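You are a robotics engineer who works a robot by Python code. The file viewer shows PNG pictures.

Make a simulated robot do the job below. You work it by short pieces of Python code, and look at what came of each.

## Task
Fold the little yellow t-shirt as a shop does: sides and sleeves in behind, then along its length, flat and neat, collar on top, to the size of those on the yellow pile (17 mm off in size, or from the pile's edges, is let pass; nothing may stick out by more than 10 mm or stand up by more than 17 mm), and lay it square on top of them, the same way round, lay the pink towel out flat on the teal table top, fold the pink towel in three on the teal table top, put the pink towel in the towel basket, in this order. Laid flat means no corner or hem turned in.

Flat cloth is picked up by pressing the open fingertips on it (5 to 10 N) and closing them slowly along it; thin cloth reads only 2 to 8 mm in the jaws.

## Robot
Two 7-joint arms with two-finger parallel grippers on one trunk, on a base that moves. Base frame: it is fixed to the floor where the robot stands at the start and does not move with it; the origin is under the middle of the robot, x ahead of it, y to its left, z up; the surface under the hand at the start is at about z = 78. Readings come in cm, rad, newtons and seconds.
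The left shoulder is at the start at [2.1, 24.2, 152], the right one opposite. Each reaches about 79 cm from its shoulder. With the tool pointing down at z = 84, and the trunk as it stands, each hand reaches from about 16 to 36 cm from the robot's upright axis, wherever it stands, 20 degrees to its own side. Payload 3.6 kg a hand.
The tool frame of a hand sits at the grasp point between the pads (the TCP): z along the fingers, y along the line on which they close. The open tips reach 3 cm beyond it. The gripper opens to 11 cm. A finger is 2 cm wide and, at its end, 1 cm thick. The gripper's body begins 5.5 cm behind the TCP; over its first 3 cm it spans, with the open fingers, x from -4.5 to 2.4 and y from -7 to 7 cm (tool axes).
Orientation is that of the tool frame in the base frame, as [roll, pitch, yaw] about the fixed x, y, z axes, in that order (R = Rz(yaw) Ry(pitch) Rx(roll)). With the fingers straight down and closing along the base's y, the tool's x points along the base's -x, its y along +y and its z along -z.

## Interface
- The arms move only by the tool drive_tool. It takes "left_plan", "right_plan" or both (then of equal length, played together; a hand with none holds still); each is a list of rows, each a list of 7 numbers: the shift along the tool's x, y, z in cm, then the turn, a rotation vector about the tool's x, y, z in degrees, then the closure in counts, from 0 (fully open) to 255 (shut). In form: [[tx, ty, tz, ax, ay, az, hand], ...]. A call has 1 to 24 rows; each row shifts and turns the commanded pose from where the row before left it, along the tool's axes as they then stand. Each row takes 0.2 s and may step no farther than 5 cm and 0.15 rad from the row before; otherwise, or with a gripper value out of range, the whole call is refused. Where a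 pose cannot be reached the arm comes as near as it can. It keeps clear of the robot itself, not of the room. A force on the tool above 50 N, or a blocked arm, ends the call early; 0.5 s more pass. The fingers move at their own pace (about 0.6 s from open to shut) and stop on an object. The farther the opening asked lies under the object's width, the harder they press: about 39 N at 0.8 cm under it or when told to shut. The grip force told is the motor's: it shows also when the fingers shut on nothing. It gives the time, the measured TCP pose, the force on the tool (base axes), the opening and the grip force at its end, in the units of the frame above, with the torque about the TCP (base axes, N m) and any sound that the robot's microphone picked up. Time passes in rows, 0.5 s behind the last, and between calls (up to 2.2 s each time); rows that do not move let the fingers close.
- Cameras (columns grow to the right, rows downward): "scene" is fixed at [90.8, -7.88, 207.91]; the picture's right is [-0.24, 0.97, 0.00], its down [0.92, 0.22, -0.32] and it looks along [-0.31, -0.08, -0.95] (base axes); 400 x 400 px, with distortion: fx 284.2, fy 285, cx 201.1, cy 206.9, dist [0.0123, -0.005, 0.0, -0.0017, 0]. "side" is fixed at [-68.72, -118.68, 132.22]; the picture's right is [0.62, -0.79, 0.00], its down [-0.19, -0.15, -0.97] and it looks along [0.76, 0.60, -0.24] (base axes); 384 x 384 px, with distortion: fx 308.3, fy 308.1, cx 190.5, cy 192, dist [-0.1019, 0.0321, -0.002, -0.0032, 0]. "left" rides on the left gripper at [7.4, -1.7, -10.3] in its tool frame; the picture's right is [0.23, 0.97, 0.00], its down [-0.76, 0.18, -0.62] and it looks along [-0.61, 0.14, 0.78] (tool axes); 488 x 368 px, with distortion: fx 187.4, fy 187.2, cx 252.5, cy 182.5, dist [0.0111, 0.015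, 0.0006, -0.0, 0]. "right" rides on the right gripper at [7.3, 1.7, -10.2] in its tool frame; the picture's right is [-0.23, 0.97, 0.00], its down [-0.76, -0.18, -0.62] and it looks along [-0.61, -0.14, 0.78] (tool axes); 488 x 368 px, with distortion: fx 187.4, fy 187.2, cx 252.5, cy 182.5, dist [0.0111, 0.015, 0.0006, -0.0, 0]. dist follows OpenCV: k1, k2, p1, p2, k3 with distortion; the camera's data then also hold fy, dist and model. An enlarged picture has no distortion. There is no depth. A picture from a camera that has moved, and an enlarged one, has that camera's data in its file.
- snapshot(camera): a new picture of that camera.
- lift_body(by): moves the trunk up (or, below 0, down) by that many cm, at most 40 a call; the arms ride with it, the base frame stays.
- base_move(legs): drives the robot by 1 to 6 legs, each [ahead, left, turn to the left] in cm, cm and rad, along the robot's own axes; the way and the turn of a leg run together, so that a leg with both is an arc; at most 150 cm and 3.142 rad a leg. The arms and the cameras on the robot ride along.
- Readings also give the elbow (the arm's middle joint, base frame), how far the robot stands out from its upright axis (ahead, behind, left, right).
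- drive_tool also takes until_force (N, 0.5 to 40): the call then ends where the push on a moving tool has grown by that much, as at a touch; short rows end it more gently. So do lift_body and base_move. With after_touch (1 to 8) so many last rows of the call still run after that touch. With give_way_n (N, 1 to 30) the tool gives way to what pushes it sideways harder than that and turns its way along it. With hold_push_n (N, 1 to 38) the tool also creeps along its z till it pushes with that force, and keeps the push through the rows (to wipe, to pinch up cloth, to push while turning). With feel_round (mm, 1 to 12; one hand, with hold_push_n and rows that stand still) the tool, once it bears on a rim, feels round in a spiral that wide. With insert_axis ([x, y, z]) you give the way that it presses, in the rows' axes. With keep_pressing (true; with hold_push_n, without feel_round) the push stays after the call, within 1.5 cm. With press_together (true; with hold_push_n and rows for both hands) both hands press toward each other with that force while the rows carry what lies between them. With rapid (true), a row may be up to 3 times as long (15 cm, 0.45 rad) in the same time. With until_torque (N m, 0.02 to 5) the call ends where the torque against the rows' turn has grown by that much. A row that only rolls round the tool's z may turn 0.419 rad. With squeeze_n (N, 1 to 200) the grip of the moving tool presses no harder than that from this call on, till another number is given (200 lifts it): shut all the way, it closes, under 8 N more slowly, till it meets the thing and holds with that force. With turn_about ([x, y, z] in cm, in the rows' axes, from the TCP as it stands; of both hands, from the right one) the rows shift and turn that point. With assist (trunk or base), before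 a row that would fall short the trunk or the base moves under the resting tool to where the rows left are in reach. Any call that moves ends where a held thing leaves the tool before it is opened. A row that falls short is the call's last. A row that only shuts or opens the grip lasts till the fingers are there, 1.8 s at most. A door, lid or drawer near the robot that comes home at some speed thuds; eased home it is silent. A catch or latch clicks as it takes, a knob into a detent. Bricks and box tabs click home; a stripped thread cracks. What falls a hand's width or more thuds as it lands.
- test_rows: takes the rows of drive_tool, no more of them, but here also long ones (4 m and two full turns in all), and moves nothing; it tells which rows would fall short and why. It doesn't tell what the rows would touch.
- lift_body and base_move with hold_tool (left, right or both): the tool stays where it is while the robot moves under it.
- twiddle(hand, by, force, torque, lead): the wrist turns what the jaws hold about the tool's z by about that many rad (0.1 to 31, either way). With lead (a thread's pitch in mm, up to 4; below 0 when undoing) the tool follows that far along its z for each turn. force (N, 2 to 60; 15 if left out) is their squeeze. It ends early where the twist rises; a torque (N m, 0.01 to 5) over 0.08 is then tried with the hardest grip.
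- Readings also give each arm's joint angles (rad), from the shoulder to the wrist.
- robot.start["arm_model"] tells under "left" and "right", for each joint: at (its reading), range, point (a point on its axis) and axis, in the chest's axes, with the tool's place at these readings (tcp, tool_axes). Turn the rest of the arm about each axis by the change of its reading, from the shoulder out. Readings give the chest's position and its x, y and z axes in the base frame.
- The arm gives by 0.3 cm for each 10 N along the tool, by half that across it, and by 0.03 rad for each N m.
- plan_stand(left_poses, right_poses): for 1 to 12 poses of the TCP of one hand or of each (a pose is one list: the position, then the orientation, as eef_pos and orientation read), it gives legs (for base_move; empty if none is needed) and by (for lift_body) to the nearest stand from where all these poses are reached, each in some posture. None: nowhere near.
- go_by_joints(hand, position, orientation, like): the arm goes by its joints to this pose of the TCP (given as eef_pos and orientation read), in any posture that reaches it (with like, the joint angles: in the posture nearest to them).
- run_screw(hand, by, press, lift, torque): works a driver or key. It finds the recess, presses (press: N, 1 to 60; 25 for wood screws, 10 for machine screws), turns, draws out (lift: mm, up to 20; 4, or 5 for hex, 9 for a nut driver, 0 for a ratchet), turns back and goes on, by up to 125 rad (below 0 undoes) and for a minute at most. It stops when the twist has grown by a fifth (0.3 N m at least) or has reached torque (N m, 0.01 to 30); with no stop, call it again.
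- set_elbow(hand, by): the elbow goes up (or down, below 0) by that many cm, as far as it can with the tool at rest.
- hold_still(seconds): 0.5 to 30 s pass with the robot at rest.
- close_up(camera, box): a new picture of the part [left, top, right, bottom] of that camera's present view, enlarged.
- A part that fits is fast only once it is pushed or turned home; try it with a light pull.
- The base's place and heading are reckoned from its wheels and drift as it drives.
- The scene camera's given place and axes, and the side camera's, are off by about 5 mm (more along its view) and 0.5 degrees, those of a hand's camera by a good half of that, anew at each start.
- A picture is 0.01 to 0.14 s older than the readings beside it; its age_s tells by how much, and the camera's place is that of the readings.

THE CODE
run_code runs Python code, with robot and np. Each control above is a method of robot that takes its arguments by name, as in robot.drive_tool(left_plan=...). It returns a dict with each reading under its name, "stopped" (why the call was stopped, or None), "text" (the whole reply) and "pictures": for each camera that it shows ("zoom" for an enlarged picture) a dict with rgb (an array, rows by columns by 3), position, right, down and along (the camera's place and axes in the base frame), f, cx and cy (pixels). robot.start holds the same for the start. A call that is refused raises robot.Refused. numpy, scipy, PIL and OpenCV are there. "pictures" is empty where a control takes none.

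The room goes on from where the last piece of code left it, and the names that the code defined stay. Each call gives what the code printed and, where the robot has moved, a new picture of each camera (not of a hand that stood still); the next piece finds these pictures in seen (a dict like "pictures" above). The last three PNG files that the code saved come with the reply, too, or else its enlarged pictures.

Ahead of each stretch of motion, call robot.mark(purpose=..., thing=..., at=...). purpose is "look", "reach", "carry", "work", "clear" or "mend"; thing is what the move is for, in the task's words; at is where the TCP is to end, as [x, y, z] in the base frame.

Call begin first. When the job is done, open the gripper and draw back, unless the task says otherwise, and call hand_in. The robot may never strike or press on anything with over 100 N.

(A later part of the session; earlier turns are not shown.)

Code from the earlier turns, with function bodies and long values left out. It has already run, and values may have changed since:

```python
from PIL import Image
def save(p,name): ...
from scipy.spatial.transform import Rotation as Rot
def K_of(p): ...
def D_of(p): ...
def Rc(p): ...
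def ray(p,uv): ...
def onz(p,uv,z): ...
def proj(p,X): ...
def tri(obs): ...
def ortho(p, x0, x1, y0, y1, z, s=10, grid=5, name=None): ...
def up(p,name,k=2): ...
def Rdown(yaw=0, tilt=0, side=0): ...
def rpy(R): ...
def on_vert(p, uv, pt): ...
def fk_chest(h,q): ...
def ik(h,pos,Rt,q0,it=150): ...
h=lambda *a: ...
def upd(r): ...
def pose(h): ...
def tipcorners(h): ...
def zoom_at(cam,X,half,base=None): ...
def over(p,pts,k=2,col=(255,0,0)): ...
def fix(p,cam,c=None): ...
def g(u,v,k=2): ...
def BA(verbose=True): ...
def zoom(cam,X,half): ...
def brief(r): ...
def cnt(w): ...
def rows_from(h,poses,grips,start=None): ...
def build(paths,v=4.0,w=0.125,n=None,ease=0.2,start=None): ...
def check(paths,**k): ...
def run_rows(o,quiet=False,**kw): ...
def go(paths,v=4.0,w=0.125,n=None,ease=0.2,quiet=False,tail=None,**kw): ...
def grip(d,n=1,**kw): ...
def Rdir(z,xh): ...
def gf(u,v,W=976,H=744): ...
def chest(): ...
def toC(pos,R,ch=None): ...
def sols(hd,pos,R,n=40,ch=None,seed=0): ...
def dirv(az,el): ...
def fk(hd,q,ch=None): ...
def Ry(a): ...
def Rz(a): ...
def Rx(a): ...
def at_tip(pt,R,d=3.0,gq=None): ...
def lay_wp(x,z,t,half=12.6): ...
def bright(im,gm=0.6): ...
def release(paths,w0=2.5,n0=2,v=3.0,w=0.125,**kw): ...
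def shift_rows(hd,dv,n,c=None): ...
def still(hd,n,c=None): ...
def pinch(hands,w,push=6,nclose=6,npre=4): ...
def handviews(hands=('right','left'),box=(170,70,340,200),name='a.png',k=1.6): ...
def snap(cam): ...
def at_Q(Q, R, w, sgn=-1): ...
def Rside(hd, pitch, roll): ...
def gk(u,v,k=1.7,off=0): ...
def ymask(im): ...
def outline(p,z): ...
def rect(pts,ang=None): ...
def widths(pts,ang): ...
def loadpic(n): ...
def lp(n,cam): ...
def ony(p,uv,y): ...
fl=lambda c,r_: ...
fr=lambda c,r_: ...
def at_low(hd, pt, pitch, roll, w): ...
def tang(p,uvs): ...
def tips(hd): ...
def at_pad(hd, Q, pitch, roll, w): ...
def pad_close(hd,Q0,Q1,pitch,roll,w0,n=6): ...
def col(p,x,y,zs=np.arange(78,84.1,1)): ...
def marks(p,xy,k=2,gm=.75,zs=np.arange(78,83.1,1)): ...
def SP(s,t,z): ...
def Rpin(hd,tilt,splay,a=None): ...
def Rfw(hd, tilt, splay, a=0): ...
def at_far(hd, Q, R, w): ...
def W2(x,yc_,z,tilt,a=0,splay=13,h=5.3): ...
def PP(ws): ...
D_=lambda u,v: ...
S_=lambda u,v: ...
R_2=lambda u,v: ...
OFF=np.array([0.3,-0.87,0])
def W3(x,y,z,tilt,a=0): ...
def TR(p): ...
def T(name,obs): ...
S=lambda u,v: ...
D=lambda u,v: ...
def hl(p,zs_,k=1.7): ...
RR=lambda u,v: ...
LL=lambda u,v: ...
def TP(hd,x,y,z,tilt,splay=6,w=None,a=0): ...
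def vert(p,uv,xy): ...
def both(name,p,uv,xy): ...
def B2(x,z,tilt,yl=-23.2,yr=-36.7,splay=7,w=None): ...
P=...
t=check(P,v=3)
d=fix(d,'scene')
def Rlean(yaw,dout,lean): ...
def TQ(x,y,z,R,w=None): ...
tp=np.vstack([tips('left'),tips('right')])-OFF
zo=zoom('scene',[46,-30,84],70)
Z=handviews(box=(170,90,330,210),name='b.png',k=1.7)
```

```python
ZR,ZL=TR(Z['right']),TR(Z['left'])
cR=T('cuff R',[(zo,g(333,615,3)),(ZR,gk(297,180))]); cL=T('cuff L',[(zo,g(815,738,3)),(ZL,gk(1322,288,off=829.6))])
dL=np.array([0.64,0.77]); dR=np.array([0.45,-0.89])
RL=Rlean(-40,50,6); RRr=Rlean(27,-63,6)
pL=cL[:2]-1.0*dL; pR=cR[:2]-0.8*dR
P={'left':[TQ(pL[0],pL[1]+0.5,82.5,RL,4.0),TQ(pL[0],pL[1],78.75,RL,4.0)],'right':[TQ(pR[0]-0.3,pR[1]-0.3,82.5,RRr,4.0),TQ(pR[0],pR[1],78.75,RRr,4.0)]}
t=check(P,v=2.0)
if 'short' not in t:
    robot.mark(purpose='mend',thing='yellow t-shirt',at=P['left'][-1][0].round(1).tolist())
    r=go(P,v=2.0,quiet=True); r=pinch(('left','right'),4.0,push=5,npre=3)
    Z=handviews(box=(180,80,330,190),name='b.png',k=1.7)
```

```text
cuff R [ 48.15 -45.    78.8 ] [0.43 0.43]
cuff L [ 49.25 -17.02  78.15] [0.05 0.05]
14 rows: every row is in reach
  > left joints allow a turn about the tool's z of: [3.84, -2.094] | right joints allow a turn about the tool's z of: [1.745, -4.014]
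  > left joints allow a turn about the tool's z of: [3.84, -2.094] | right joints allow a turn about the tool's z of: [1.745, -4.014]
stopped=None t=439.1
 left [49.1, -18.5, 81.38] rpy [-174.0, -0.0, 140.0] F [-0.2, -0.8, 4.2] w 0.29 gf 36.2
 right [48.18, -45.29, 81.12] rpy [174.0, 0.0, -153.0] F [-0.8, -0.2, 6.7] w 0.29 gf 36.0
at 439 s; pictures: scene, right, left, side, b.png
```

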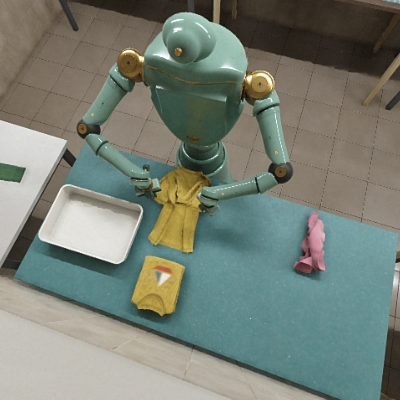

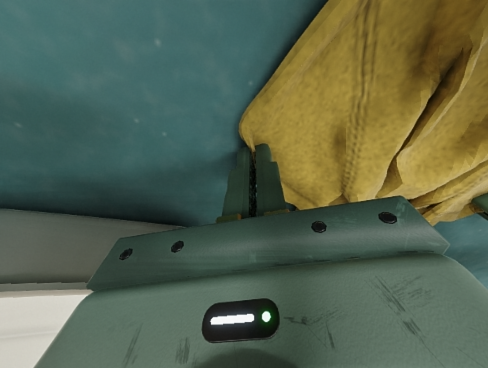

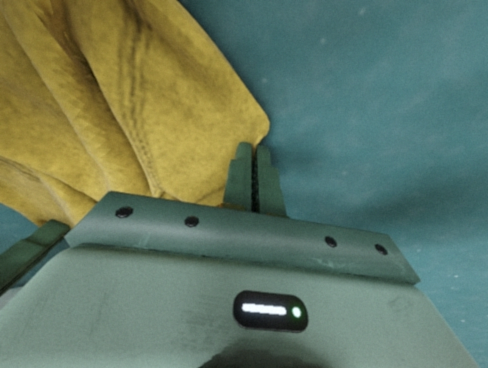

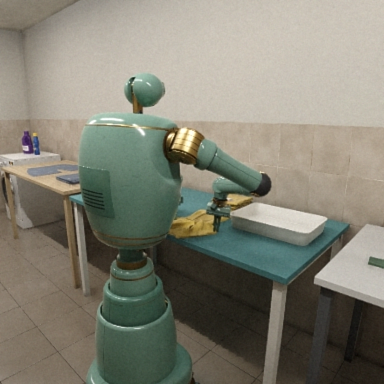

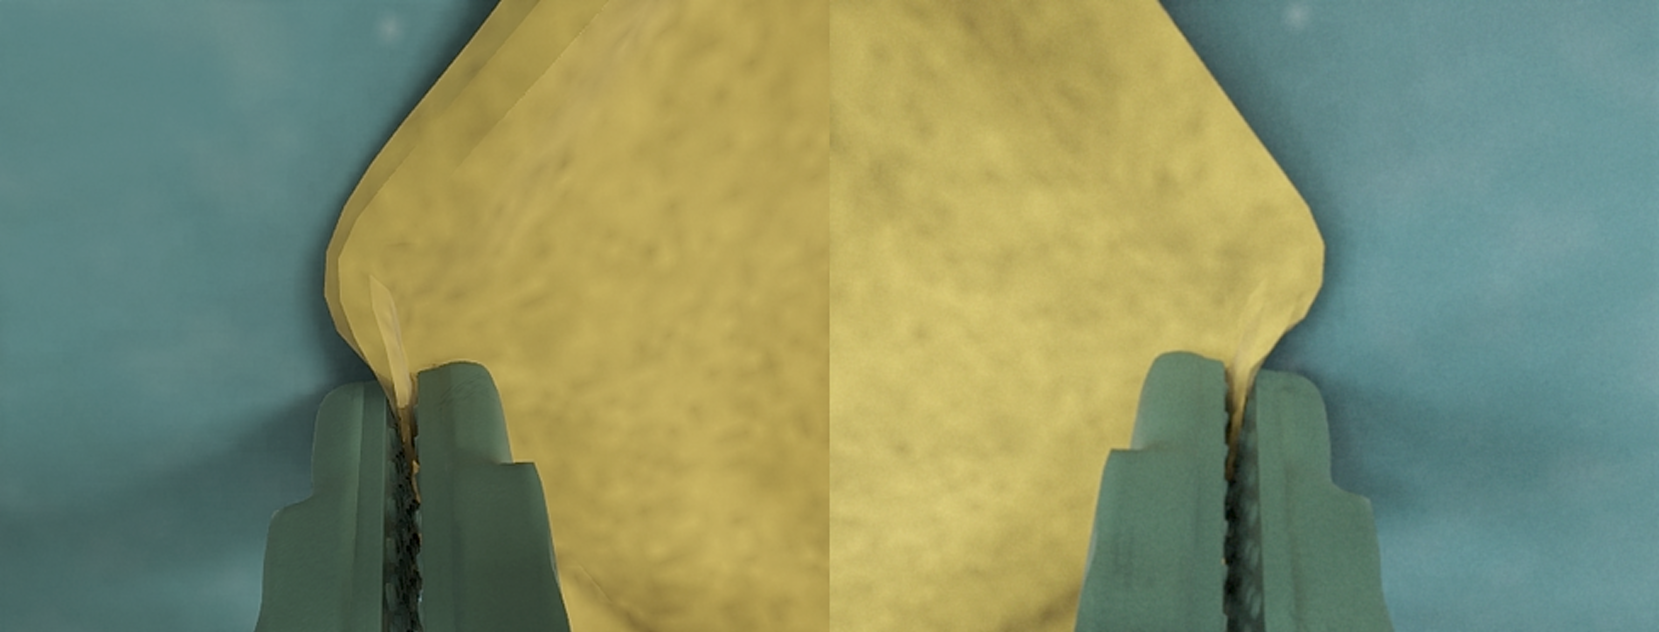

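```python
P={'left':[TQ(47.8,-16.0,81.5,Rlean(-30,60,8)),TQ(44.5,-11.8,82.3,Rlean(-12,78,12)),TQ(42.3,-9.3,80.6,Rlean(0,90,15))],
   'right':[TQ(47.0,-45.3,81.5,Rlean(20,-70,8)),TQ(44.2,-48.5,82.3,Rlean(8,-82,12)),TQ(42.3,-50.6,80.6,Rlean(0,-90,15))]}
t=check(P,v=1.6)
if 'short' not in t:
    r=go(P,v=1.6)
    zs=zoom('scene',[50,-30,80],62); ortho(zs,25,77,-56,-4,79.3,s=18,grid=5,name='a.png'); up(bright(np.array(Image.open('a.png')),0.75),'a.png',1)
    sd=zoom('side',[46,-30,80],34); up(bright(sd['rgb'],0.7),'b.png',2.2)
```

```text
11 rows: every row is in reach
  > left joints allow a turn about the tool's z of: [4.363, -1.571] | right joints allow a turn about the tool's z of: [1.571, -4.363]
stopped=None t=441.6
 left [42.6, -9.3, 83.32] rpy [-165.0, 0.0, -180.0] F [0.1, -0.4, -0.4] w 0.27 gf 35.6
 right [42.66, -52.23, 83.35] rpy [165.0, -0.0, 180.0] F [0.2, 0.6, 0.1] w 0.27 gf 36.1
at 443 s; pictures: scene, right, left, side, a.png, b.png
```

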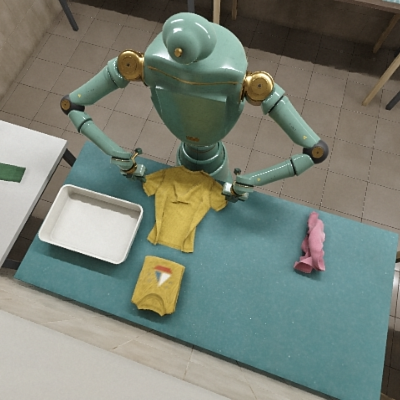

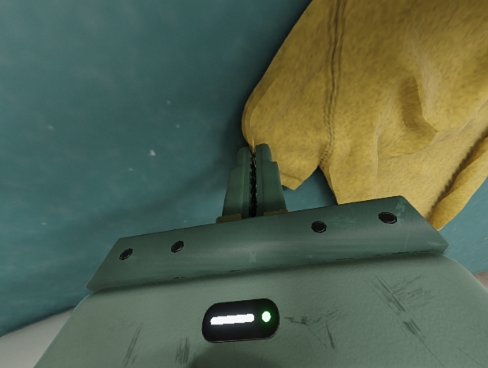

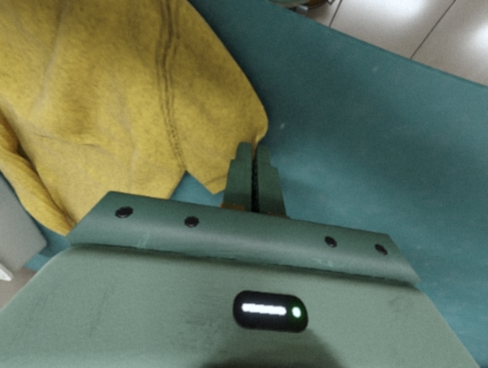

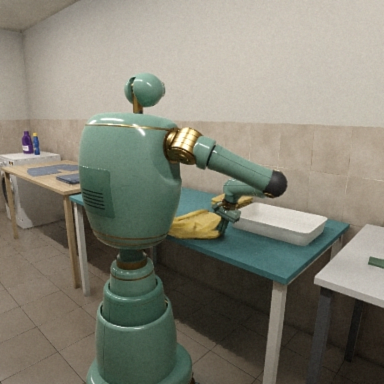

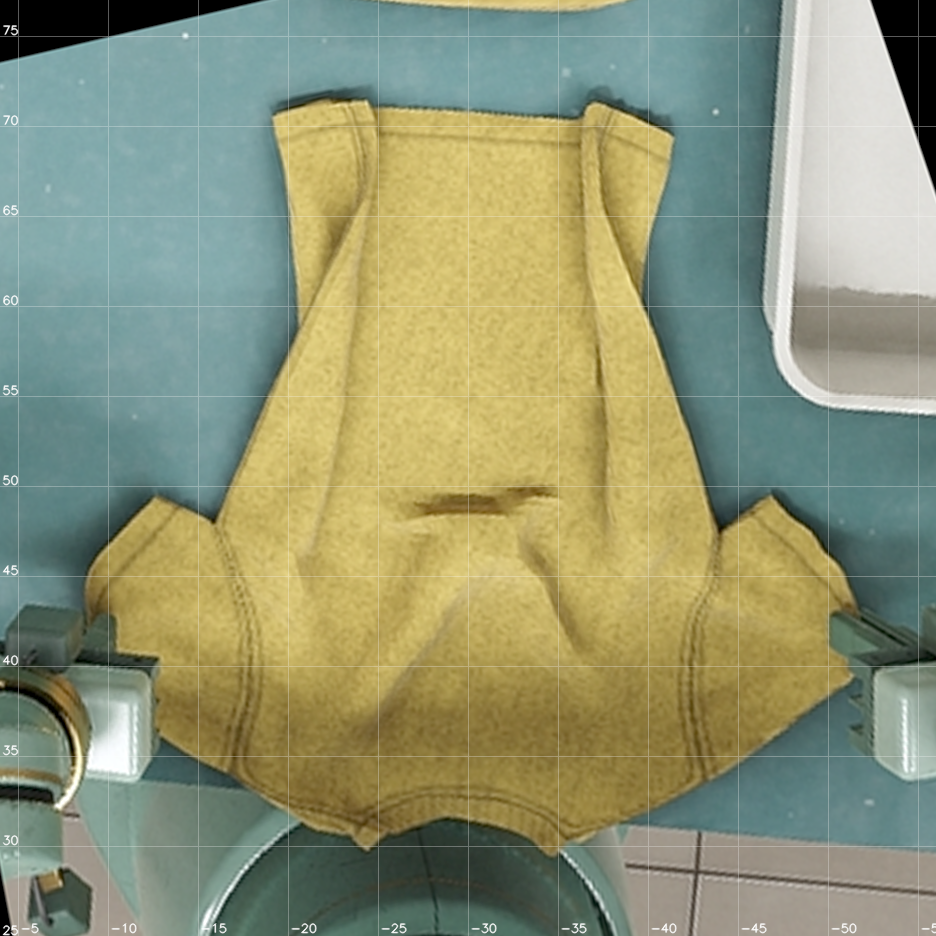

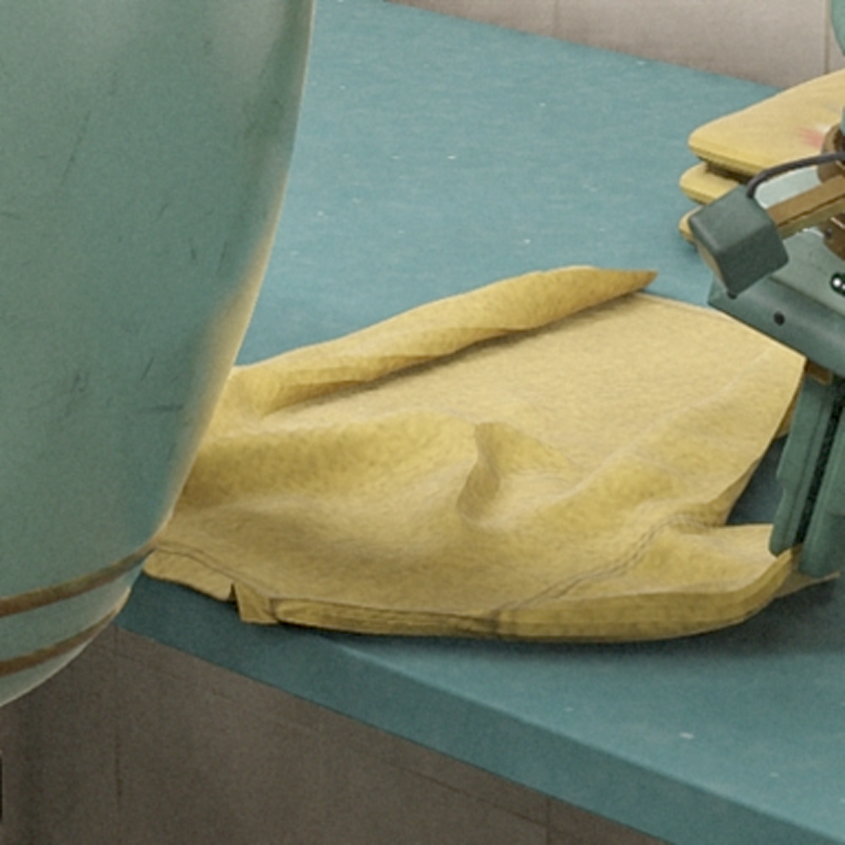

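```python
P={'left':[TQ(41,-8.7,81.6,Rlean(0,90,15)),TQ(39.3,-8.7,80.6,Rlean(0,90,15))],
   'right':[TQ(41,-51.2,81.6,Rlean(0,-90,15)),TQ(39.3,-51.2,80.6,Rlean(0,-90,15))]}
t=check(P,v=0.8)
if 'short' not in t:
    r=go(P,v=0.8)
    zs=zoom('scene',[50,-30,80],62); ortho(zs,25,77,-56,-4,79.3,s=18,grid=5,name='a.png'); up(bright(np.array(Image.open('a.png')),0.75),'a.png',1)
    sd=zoom('side',[46,-30,80],34); up(bright(sd['rgb'],0.7),'b.png',2.2)
```

```text
7 rows: every row is in reach
  > left joints allow a turn about the tool's z of: [4.363, -1.571] | right joints allow a turn about the tool's z of: [1.571, -4.363]
stopped=None t=445.5
 left [39.64, -8.83, 83.52] rpy [-165.0, 0.0, 180.0] F [0.4, 0.2, -0.1] w 0.27 gf 35.4
 right [39.55, -52.9, 83.53] rpy [165.0, 0.0, -180.0] F [-0.1, 0.3, 0.1] w 0.27 gf 36.0
at 446 s; pictures: scene, right, left, side, a.png, b.png
```

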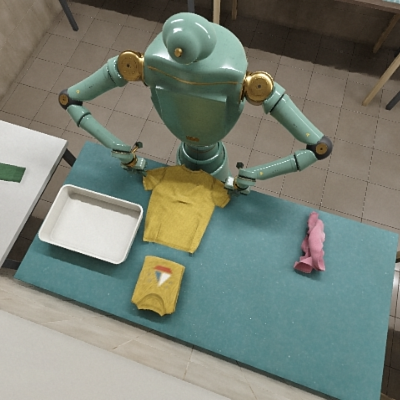

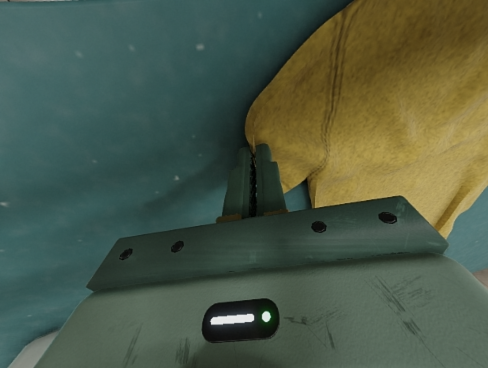

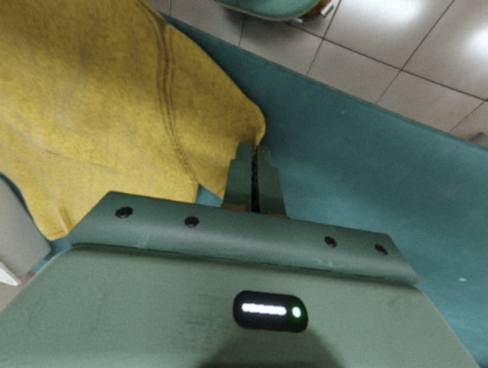

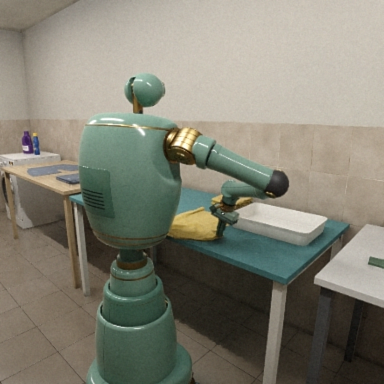

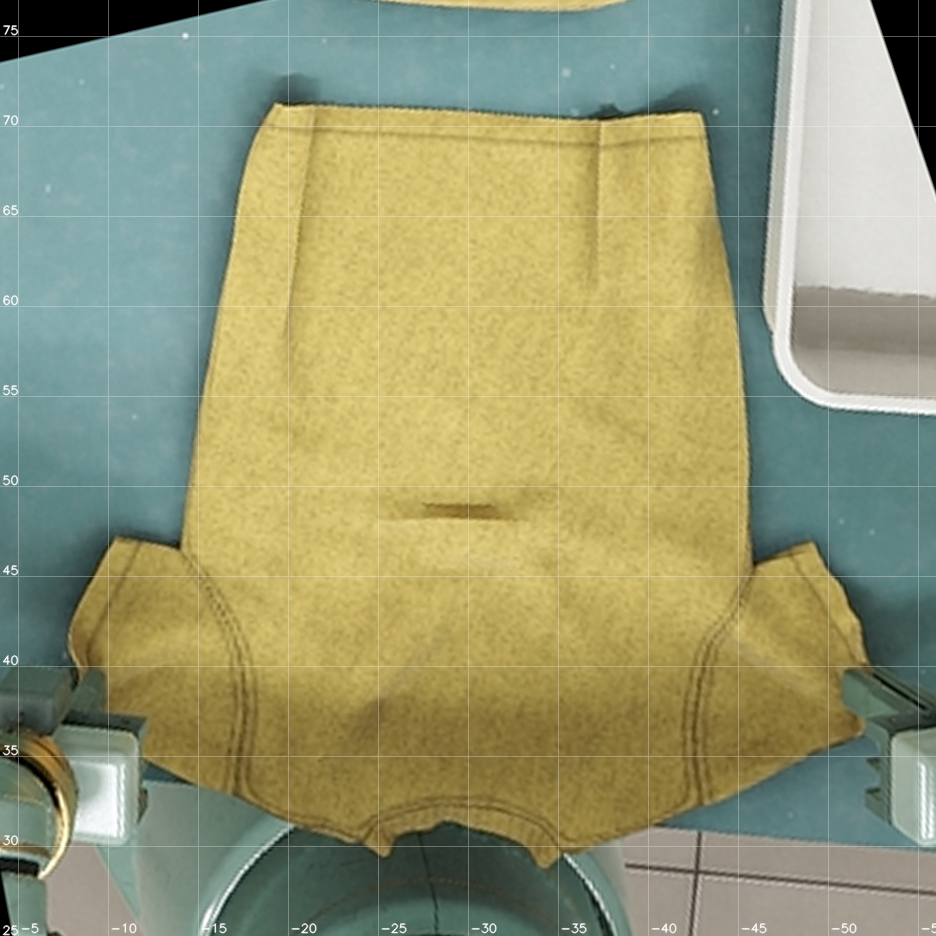

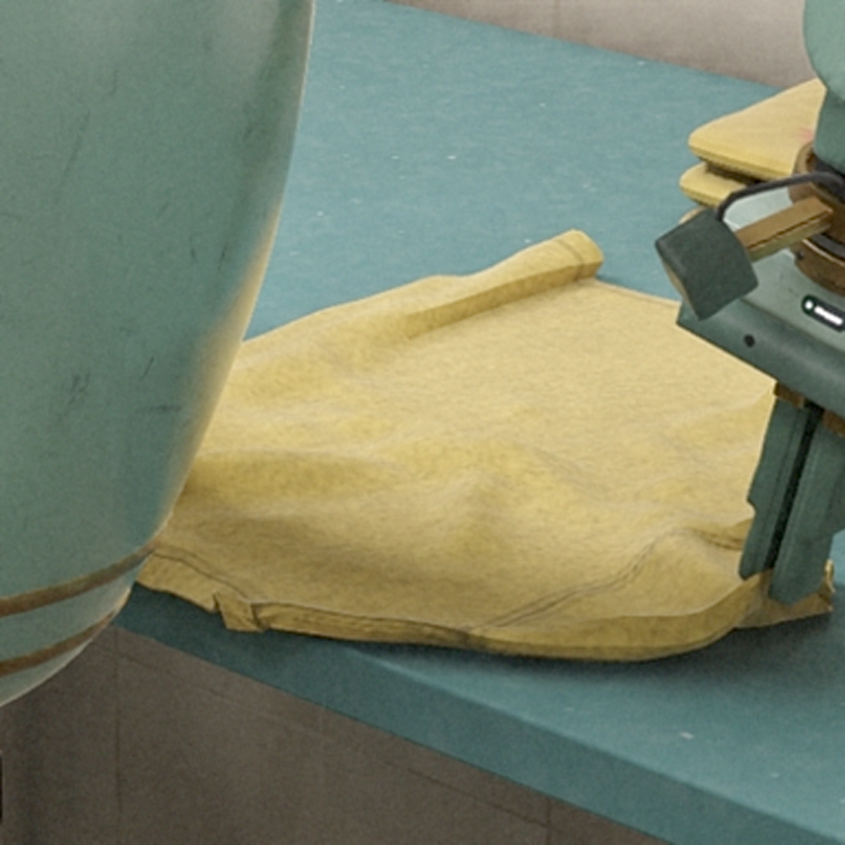

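```python
P={'left':[TQ(39.8,-12,86.3,Rlean(0,90,12)),TQ(40.4,-19,89.8,Rlean(0,90,5)),TQ(40.9,-27,87.6,Rlean(0,90,-2)),TQ(41.2,-31.8,83.2,Rlean(0,90,-7)),TQ(41.2,-33.0,80.8,Rlean(0,90,-10))]}
t=check(P,v=2.2)
if 'short' not in t:
    r=go(P,v=2.2)
    zs=zoom('scene',[50,-30,80],62); ortho(zs,25,77,-56,-4,79.3,s=18,grid=5,name='a.png'); up(bright(np.array(Image.open('a.png')),0.75),'a.png',1)
    sd=zoom('side',[46,-30,80],34); up(bright(sd['rgb'],0.7),'b.png',2.2)
```

```text
19 rows: every row is in reach
  > left joints allow a turn about the tool's z of: [5.411, -0.698]
stopped=None t=450.0
 left [41.46, -34.37, 83.55] rpy [170.0, 0.0, 180.0] F [0.2, -0.3, -0.1] w 0.27 gf 35.1
 right [39.58, -52.92, 83.48] rpy [165.0, 0.0, 180.0] F [-0.1, 0.2, 0.1] w 0.27 gf 36.4
at 450 s; pictures: scene, left, side, a.png, b.png
```

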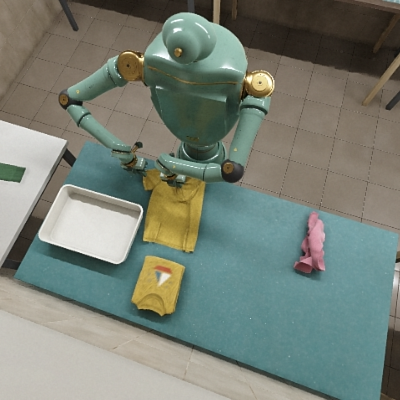

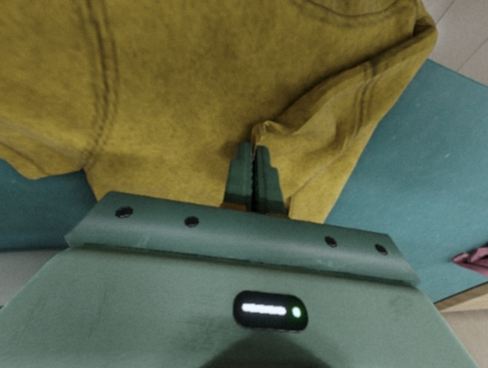

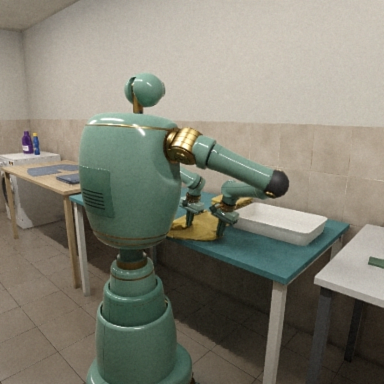

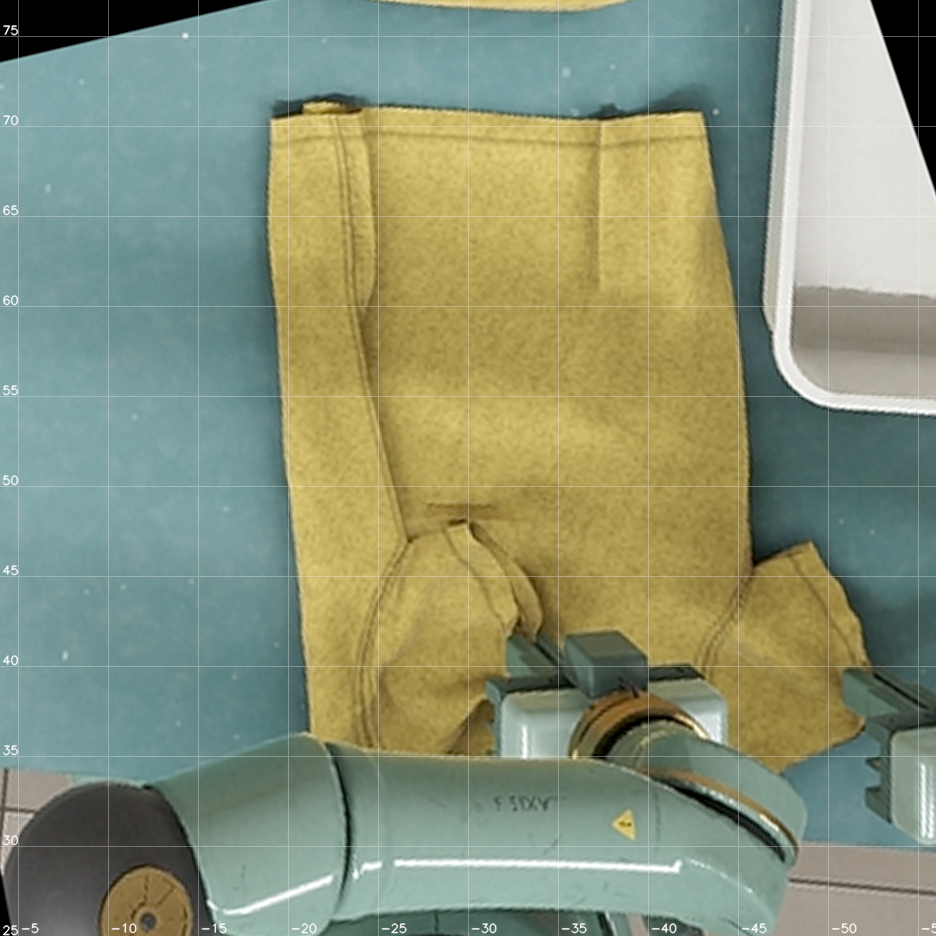

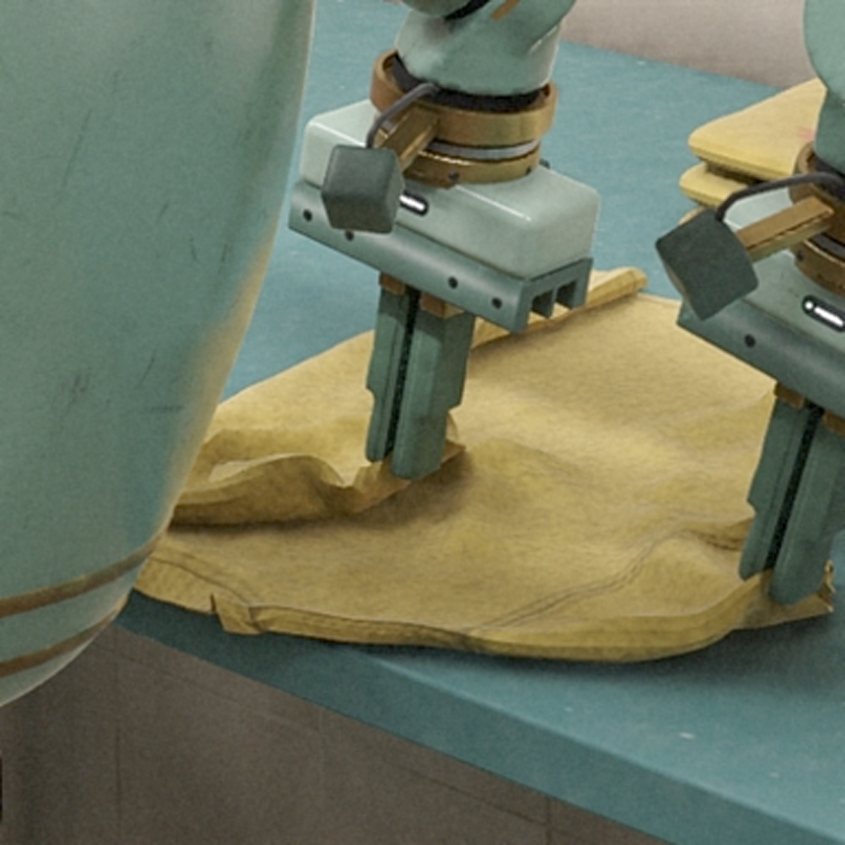

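```python
r=go({'left':[TQ(40.6,-34.5,80.5,Rlean(0,90,-10))]},v=0.8,quiet=True)
P={'left':[TQ(40.6,-34.9,84.5,Rlean(0,90,-8),3.0),TQ(47,-27,90,Rlean(-10,90,0),3.5),TQ(56,-15,88,Rlean(-20,90,6),3.9)]}
t=check(P,v=3)
if 'short' not in t:
    r=release(P,w0=2.6,v=3.0)
    zs=zoom('scene',[50,-30,80],62); ortho(zs,25,77,-56,-4,79.3,s=18,grid=5,name='a.png'); up(bright(np.array(Image.open('a.png')),0.75),'a.png',1)
    sd=zoom('side',[46,-30,80],34); up(bright(sd['rgb'],0.7),'b.png',2.2)
```

```text
> left joints allow a turn about the tool's z of: [5.411, -0.698]
14 rows: every row is in reach
  > left joints allow a turn about the tool's z of: [4.189, -1.92]
stopped=None t=454.9
 left [56.2, -15.51, 90.94] rpy [-175.0, 2.0, 160.0] F [0.1, -0.5, -0.2] w 3.87 gf 0.0
 right [39.59, -52.91, 83.49] rpy [165.0, 0.0, 180.0] F [-0.1, 0.4, -0.2] w 0.27 gf 36.3
at 455 s; pictures: scene, left, side, a.png, b.png
```

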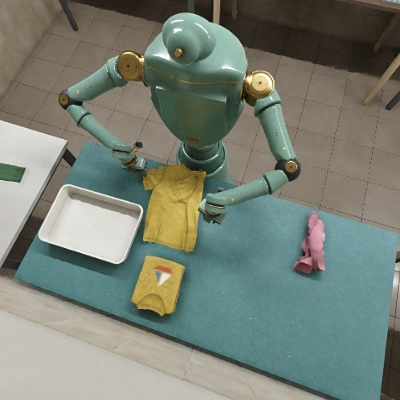

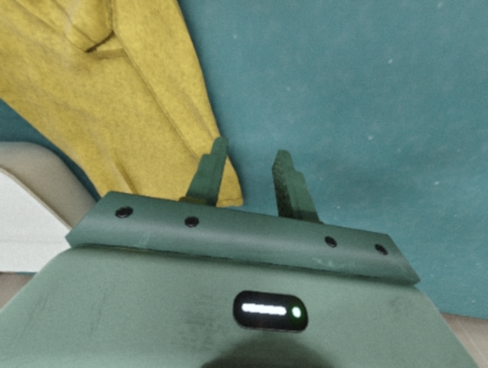

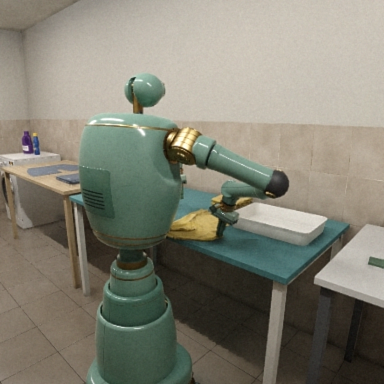

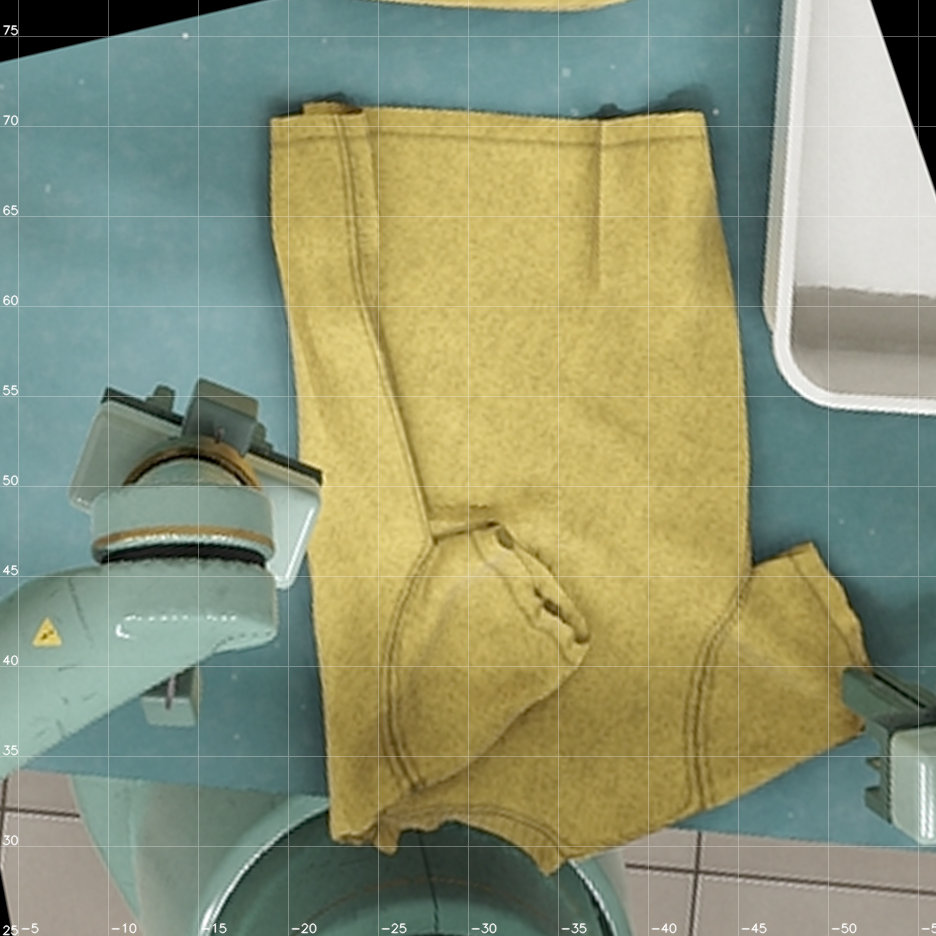

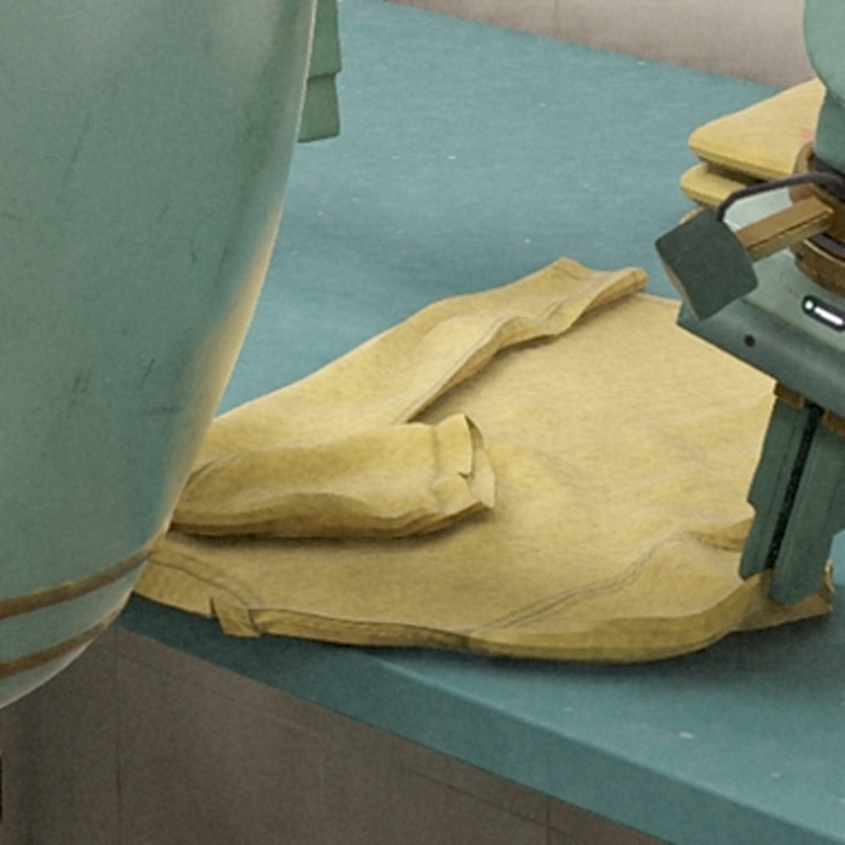

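```python
P={'right':[TQ(39.3,-47.8,86.3,Rlean(0,-90,12)),TQ(39.5,-40.7,90,Rlean(0,-90,5)),TQ(39.7,-32.5,88.5,Rlean(0,-90,-2)),TQ(39.8,-27.5,84.8,Rlean(0,-90,-7)),TQ(39.8,-25.7,82.3,Rlean(0,-90,-10))],
   'left':[TQ(57,-15,88,Rlean(-20,90,6)),TQ(58,-15,88,Rlean(-20,90,6)),TQ(59,-15,88,Rlean(-20,90,6)),TQ(60,-15,88,Rlean(-20,90,6)),TQ(60.5,-15,88,Rlean(-20,90,6))]}
del P['left']
t=check(P,v=2.2)
if 'short' not in t:
    r=go(P,v=2.2)
    zs=zoom('scene',[50,-30,80],62); ortho(zs,25,77,-56,-4,79.3,s=18,grid=5,name='a.png'); up(bright(np.array(Image.open('a.png')),0.75),'a.png',1)
    sd=zoom('side',[46,-30,80],34); up(bright(sd['rgb'],0.7),'b.png',2.2)
```

```text
20 rows: every row is in reach
  > right joints allow a turn about the tool's z of: [0.698, -5.585]
stopped=None t=459.2
 left [56.2, -15.51, 90.95] rpy [-175.0, 2.0, 160.0] F [0.1, -0.4, 0.0] w 3.87 gf 0.1
 right [40.08, -26.04, 85.17] rpy [-170.0, -0.0, 180.0] F [0.1, 0.2, -0.1] w 0.27 gf 36.4
at 459 s; pictures: scene, right, side, a.png, b.png
```

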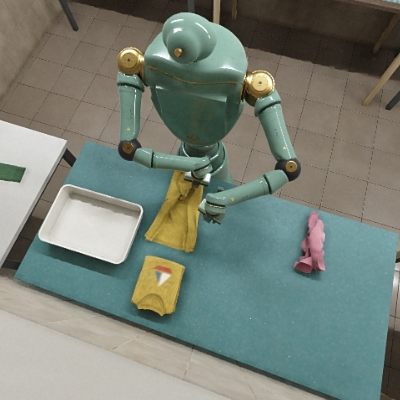

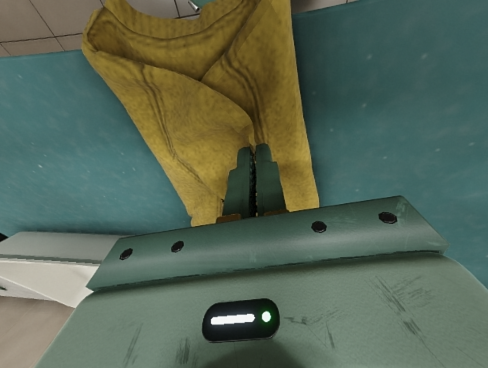

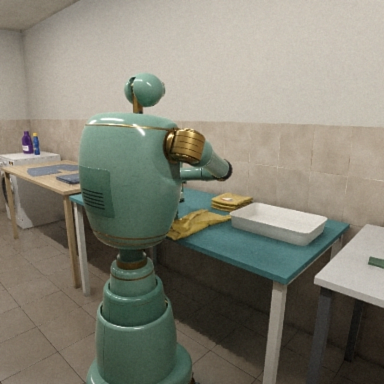

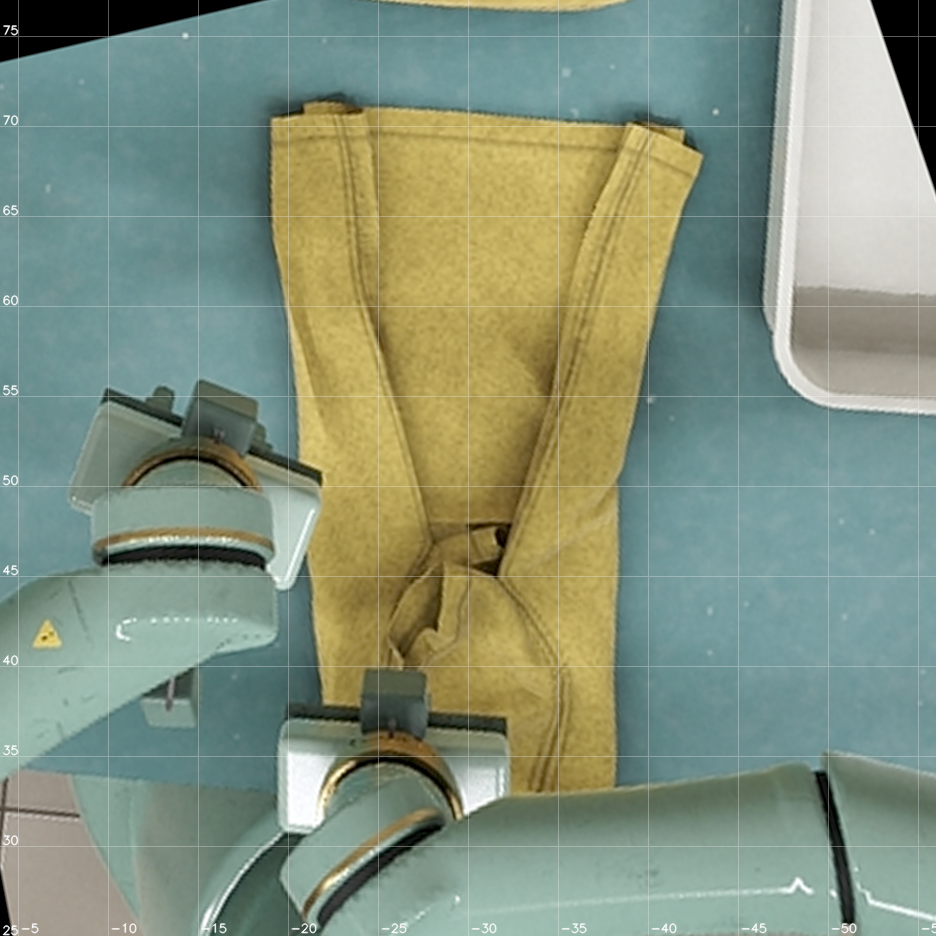

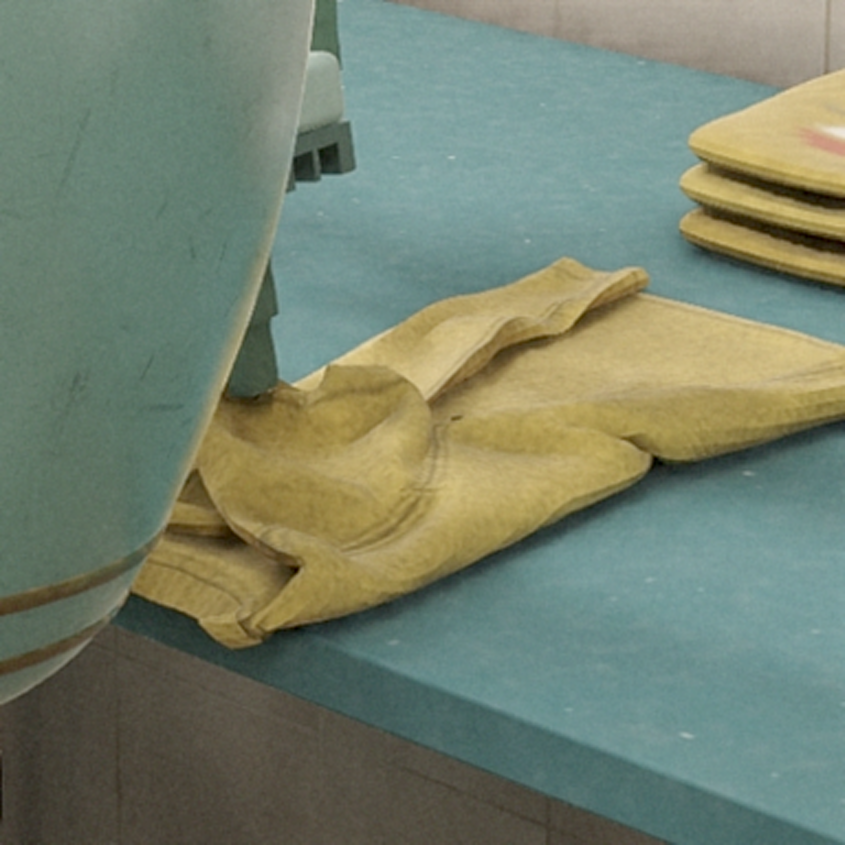

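```python
r=go({'right':[TQ(39.9,-25.6,81.6,Rlean(0,-90,-10))]},v=0.8,quiet=True)
P={'right':[TQ(39.9,-25.2,86,Rlean(0,-90,-8),3.0),TQ(45,-34,90,Rlean(0,-90,0),3.3),TQ(52,-44,90,Rlean(0,-90,0),3.3)],
   'left':[TQ(56,-15,88,Rlean(-20,90,6),3.9),TQ(56,-16,87,Rlean(-10,90,3),3.5),TQ(56,-17.5,85.5,Rlean(0,90,0),3.3)]}
t=check(P,v=3)
if 'short' not in t:
    r=release(P,w0={'right':2.6,'left':3.9},v=3.0,quiet=True) if False else None
    o=build(P,v=3.0)
    for i,row in enumerate(o['right']): row[6]=int(np.interp(i,[0,len(o['right'])//2,len(o['right'])-1],[cnt(2.6),cnt(2.6),cnt(3.3)]))
    o={'right':still('right',2,cnt(2.6))+o['right'],'left':still('left',2)+o['left']}
    r=run_rows(o,quiet=True)
    r=robot.base_move(legs=[[13.0,0,0.005]]); brief(r); print(r['robot x, y, heading'])
    zs=zoom('scene',[54,-30,80],66); ortho(zs,25,80,-56,-4,79.3,s=18,grid=5,name='a.png'); up(bright(np.array(Image.open('a.png')),0.75),'a.png',1)
    tp=np.vstack([tips('left'),tips('right')])-OFF; Image.fromarray(over(zs,tp,2.5)).save('b.png')
    Z=handviews(box=(100,60,400,220),name='c.png',k=1.7)
```

```text
> right joints allow a turn about the tool's z of: [0.698, -5.411]
12 rows: every row is in reach
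  > left joints allow a turn about the tool's z of: [4.712, -1.396] | right joints allow a turn about the tool's z of: [1.222, -5.061]
stopped=None t=466.1
 left [69.93, -18.28, 88.46] rpy [-180.0, 0.0, 180.0] F [-0.1, -0.1, -0.2] w 3.26 gf 0.1
 right [65.95, -44.83, 92.99] rpy [180.0, 0.0, -180.0] F [-0.1, 0.4, -0.2] w 3.17 gf 0.1
[20.8, -31.35, -0.003]
at 466 s; pictures: scene, right, left, side, a.png, b.png, c.png
```

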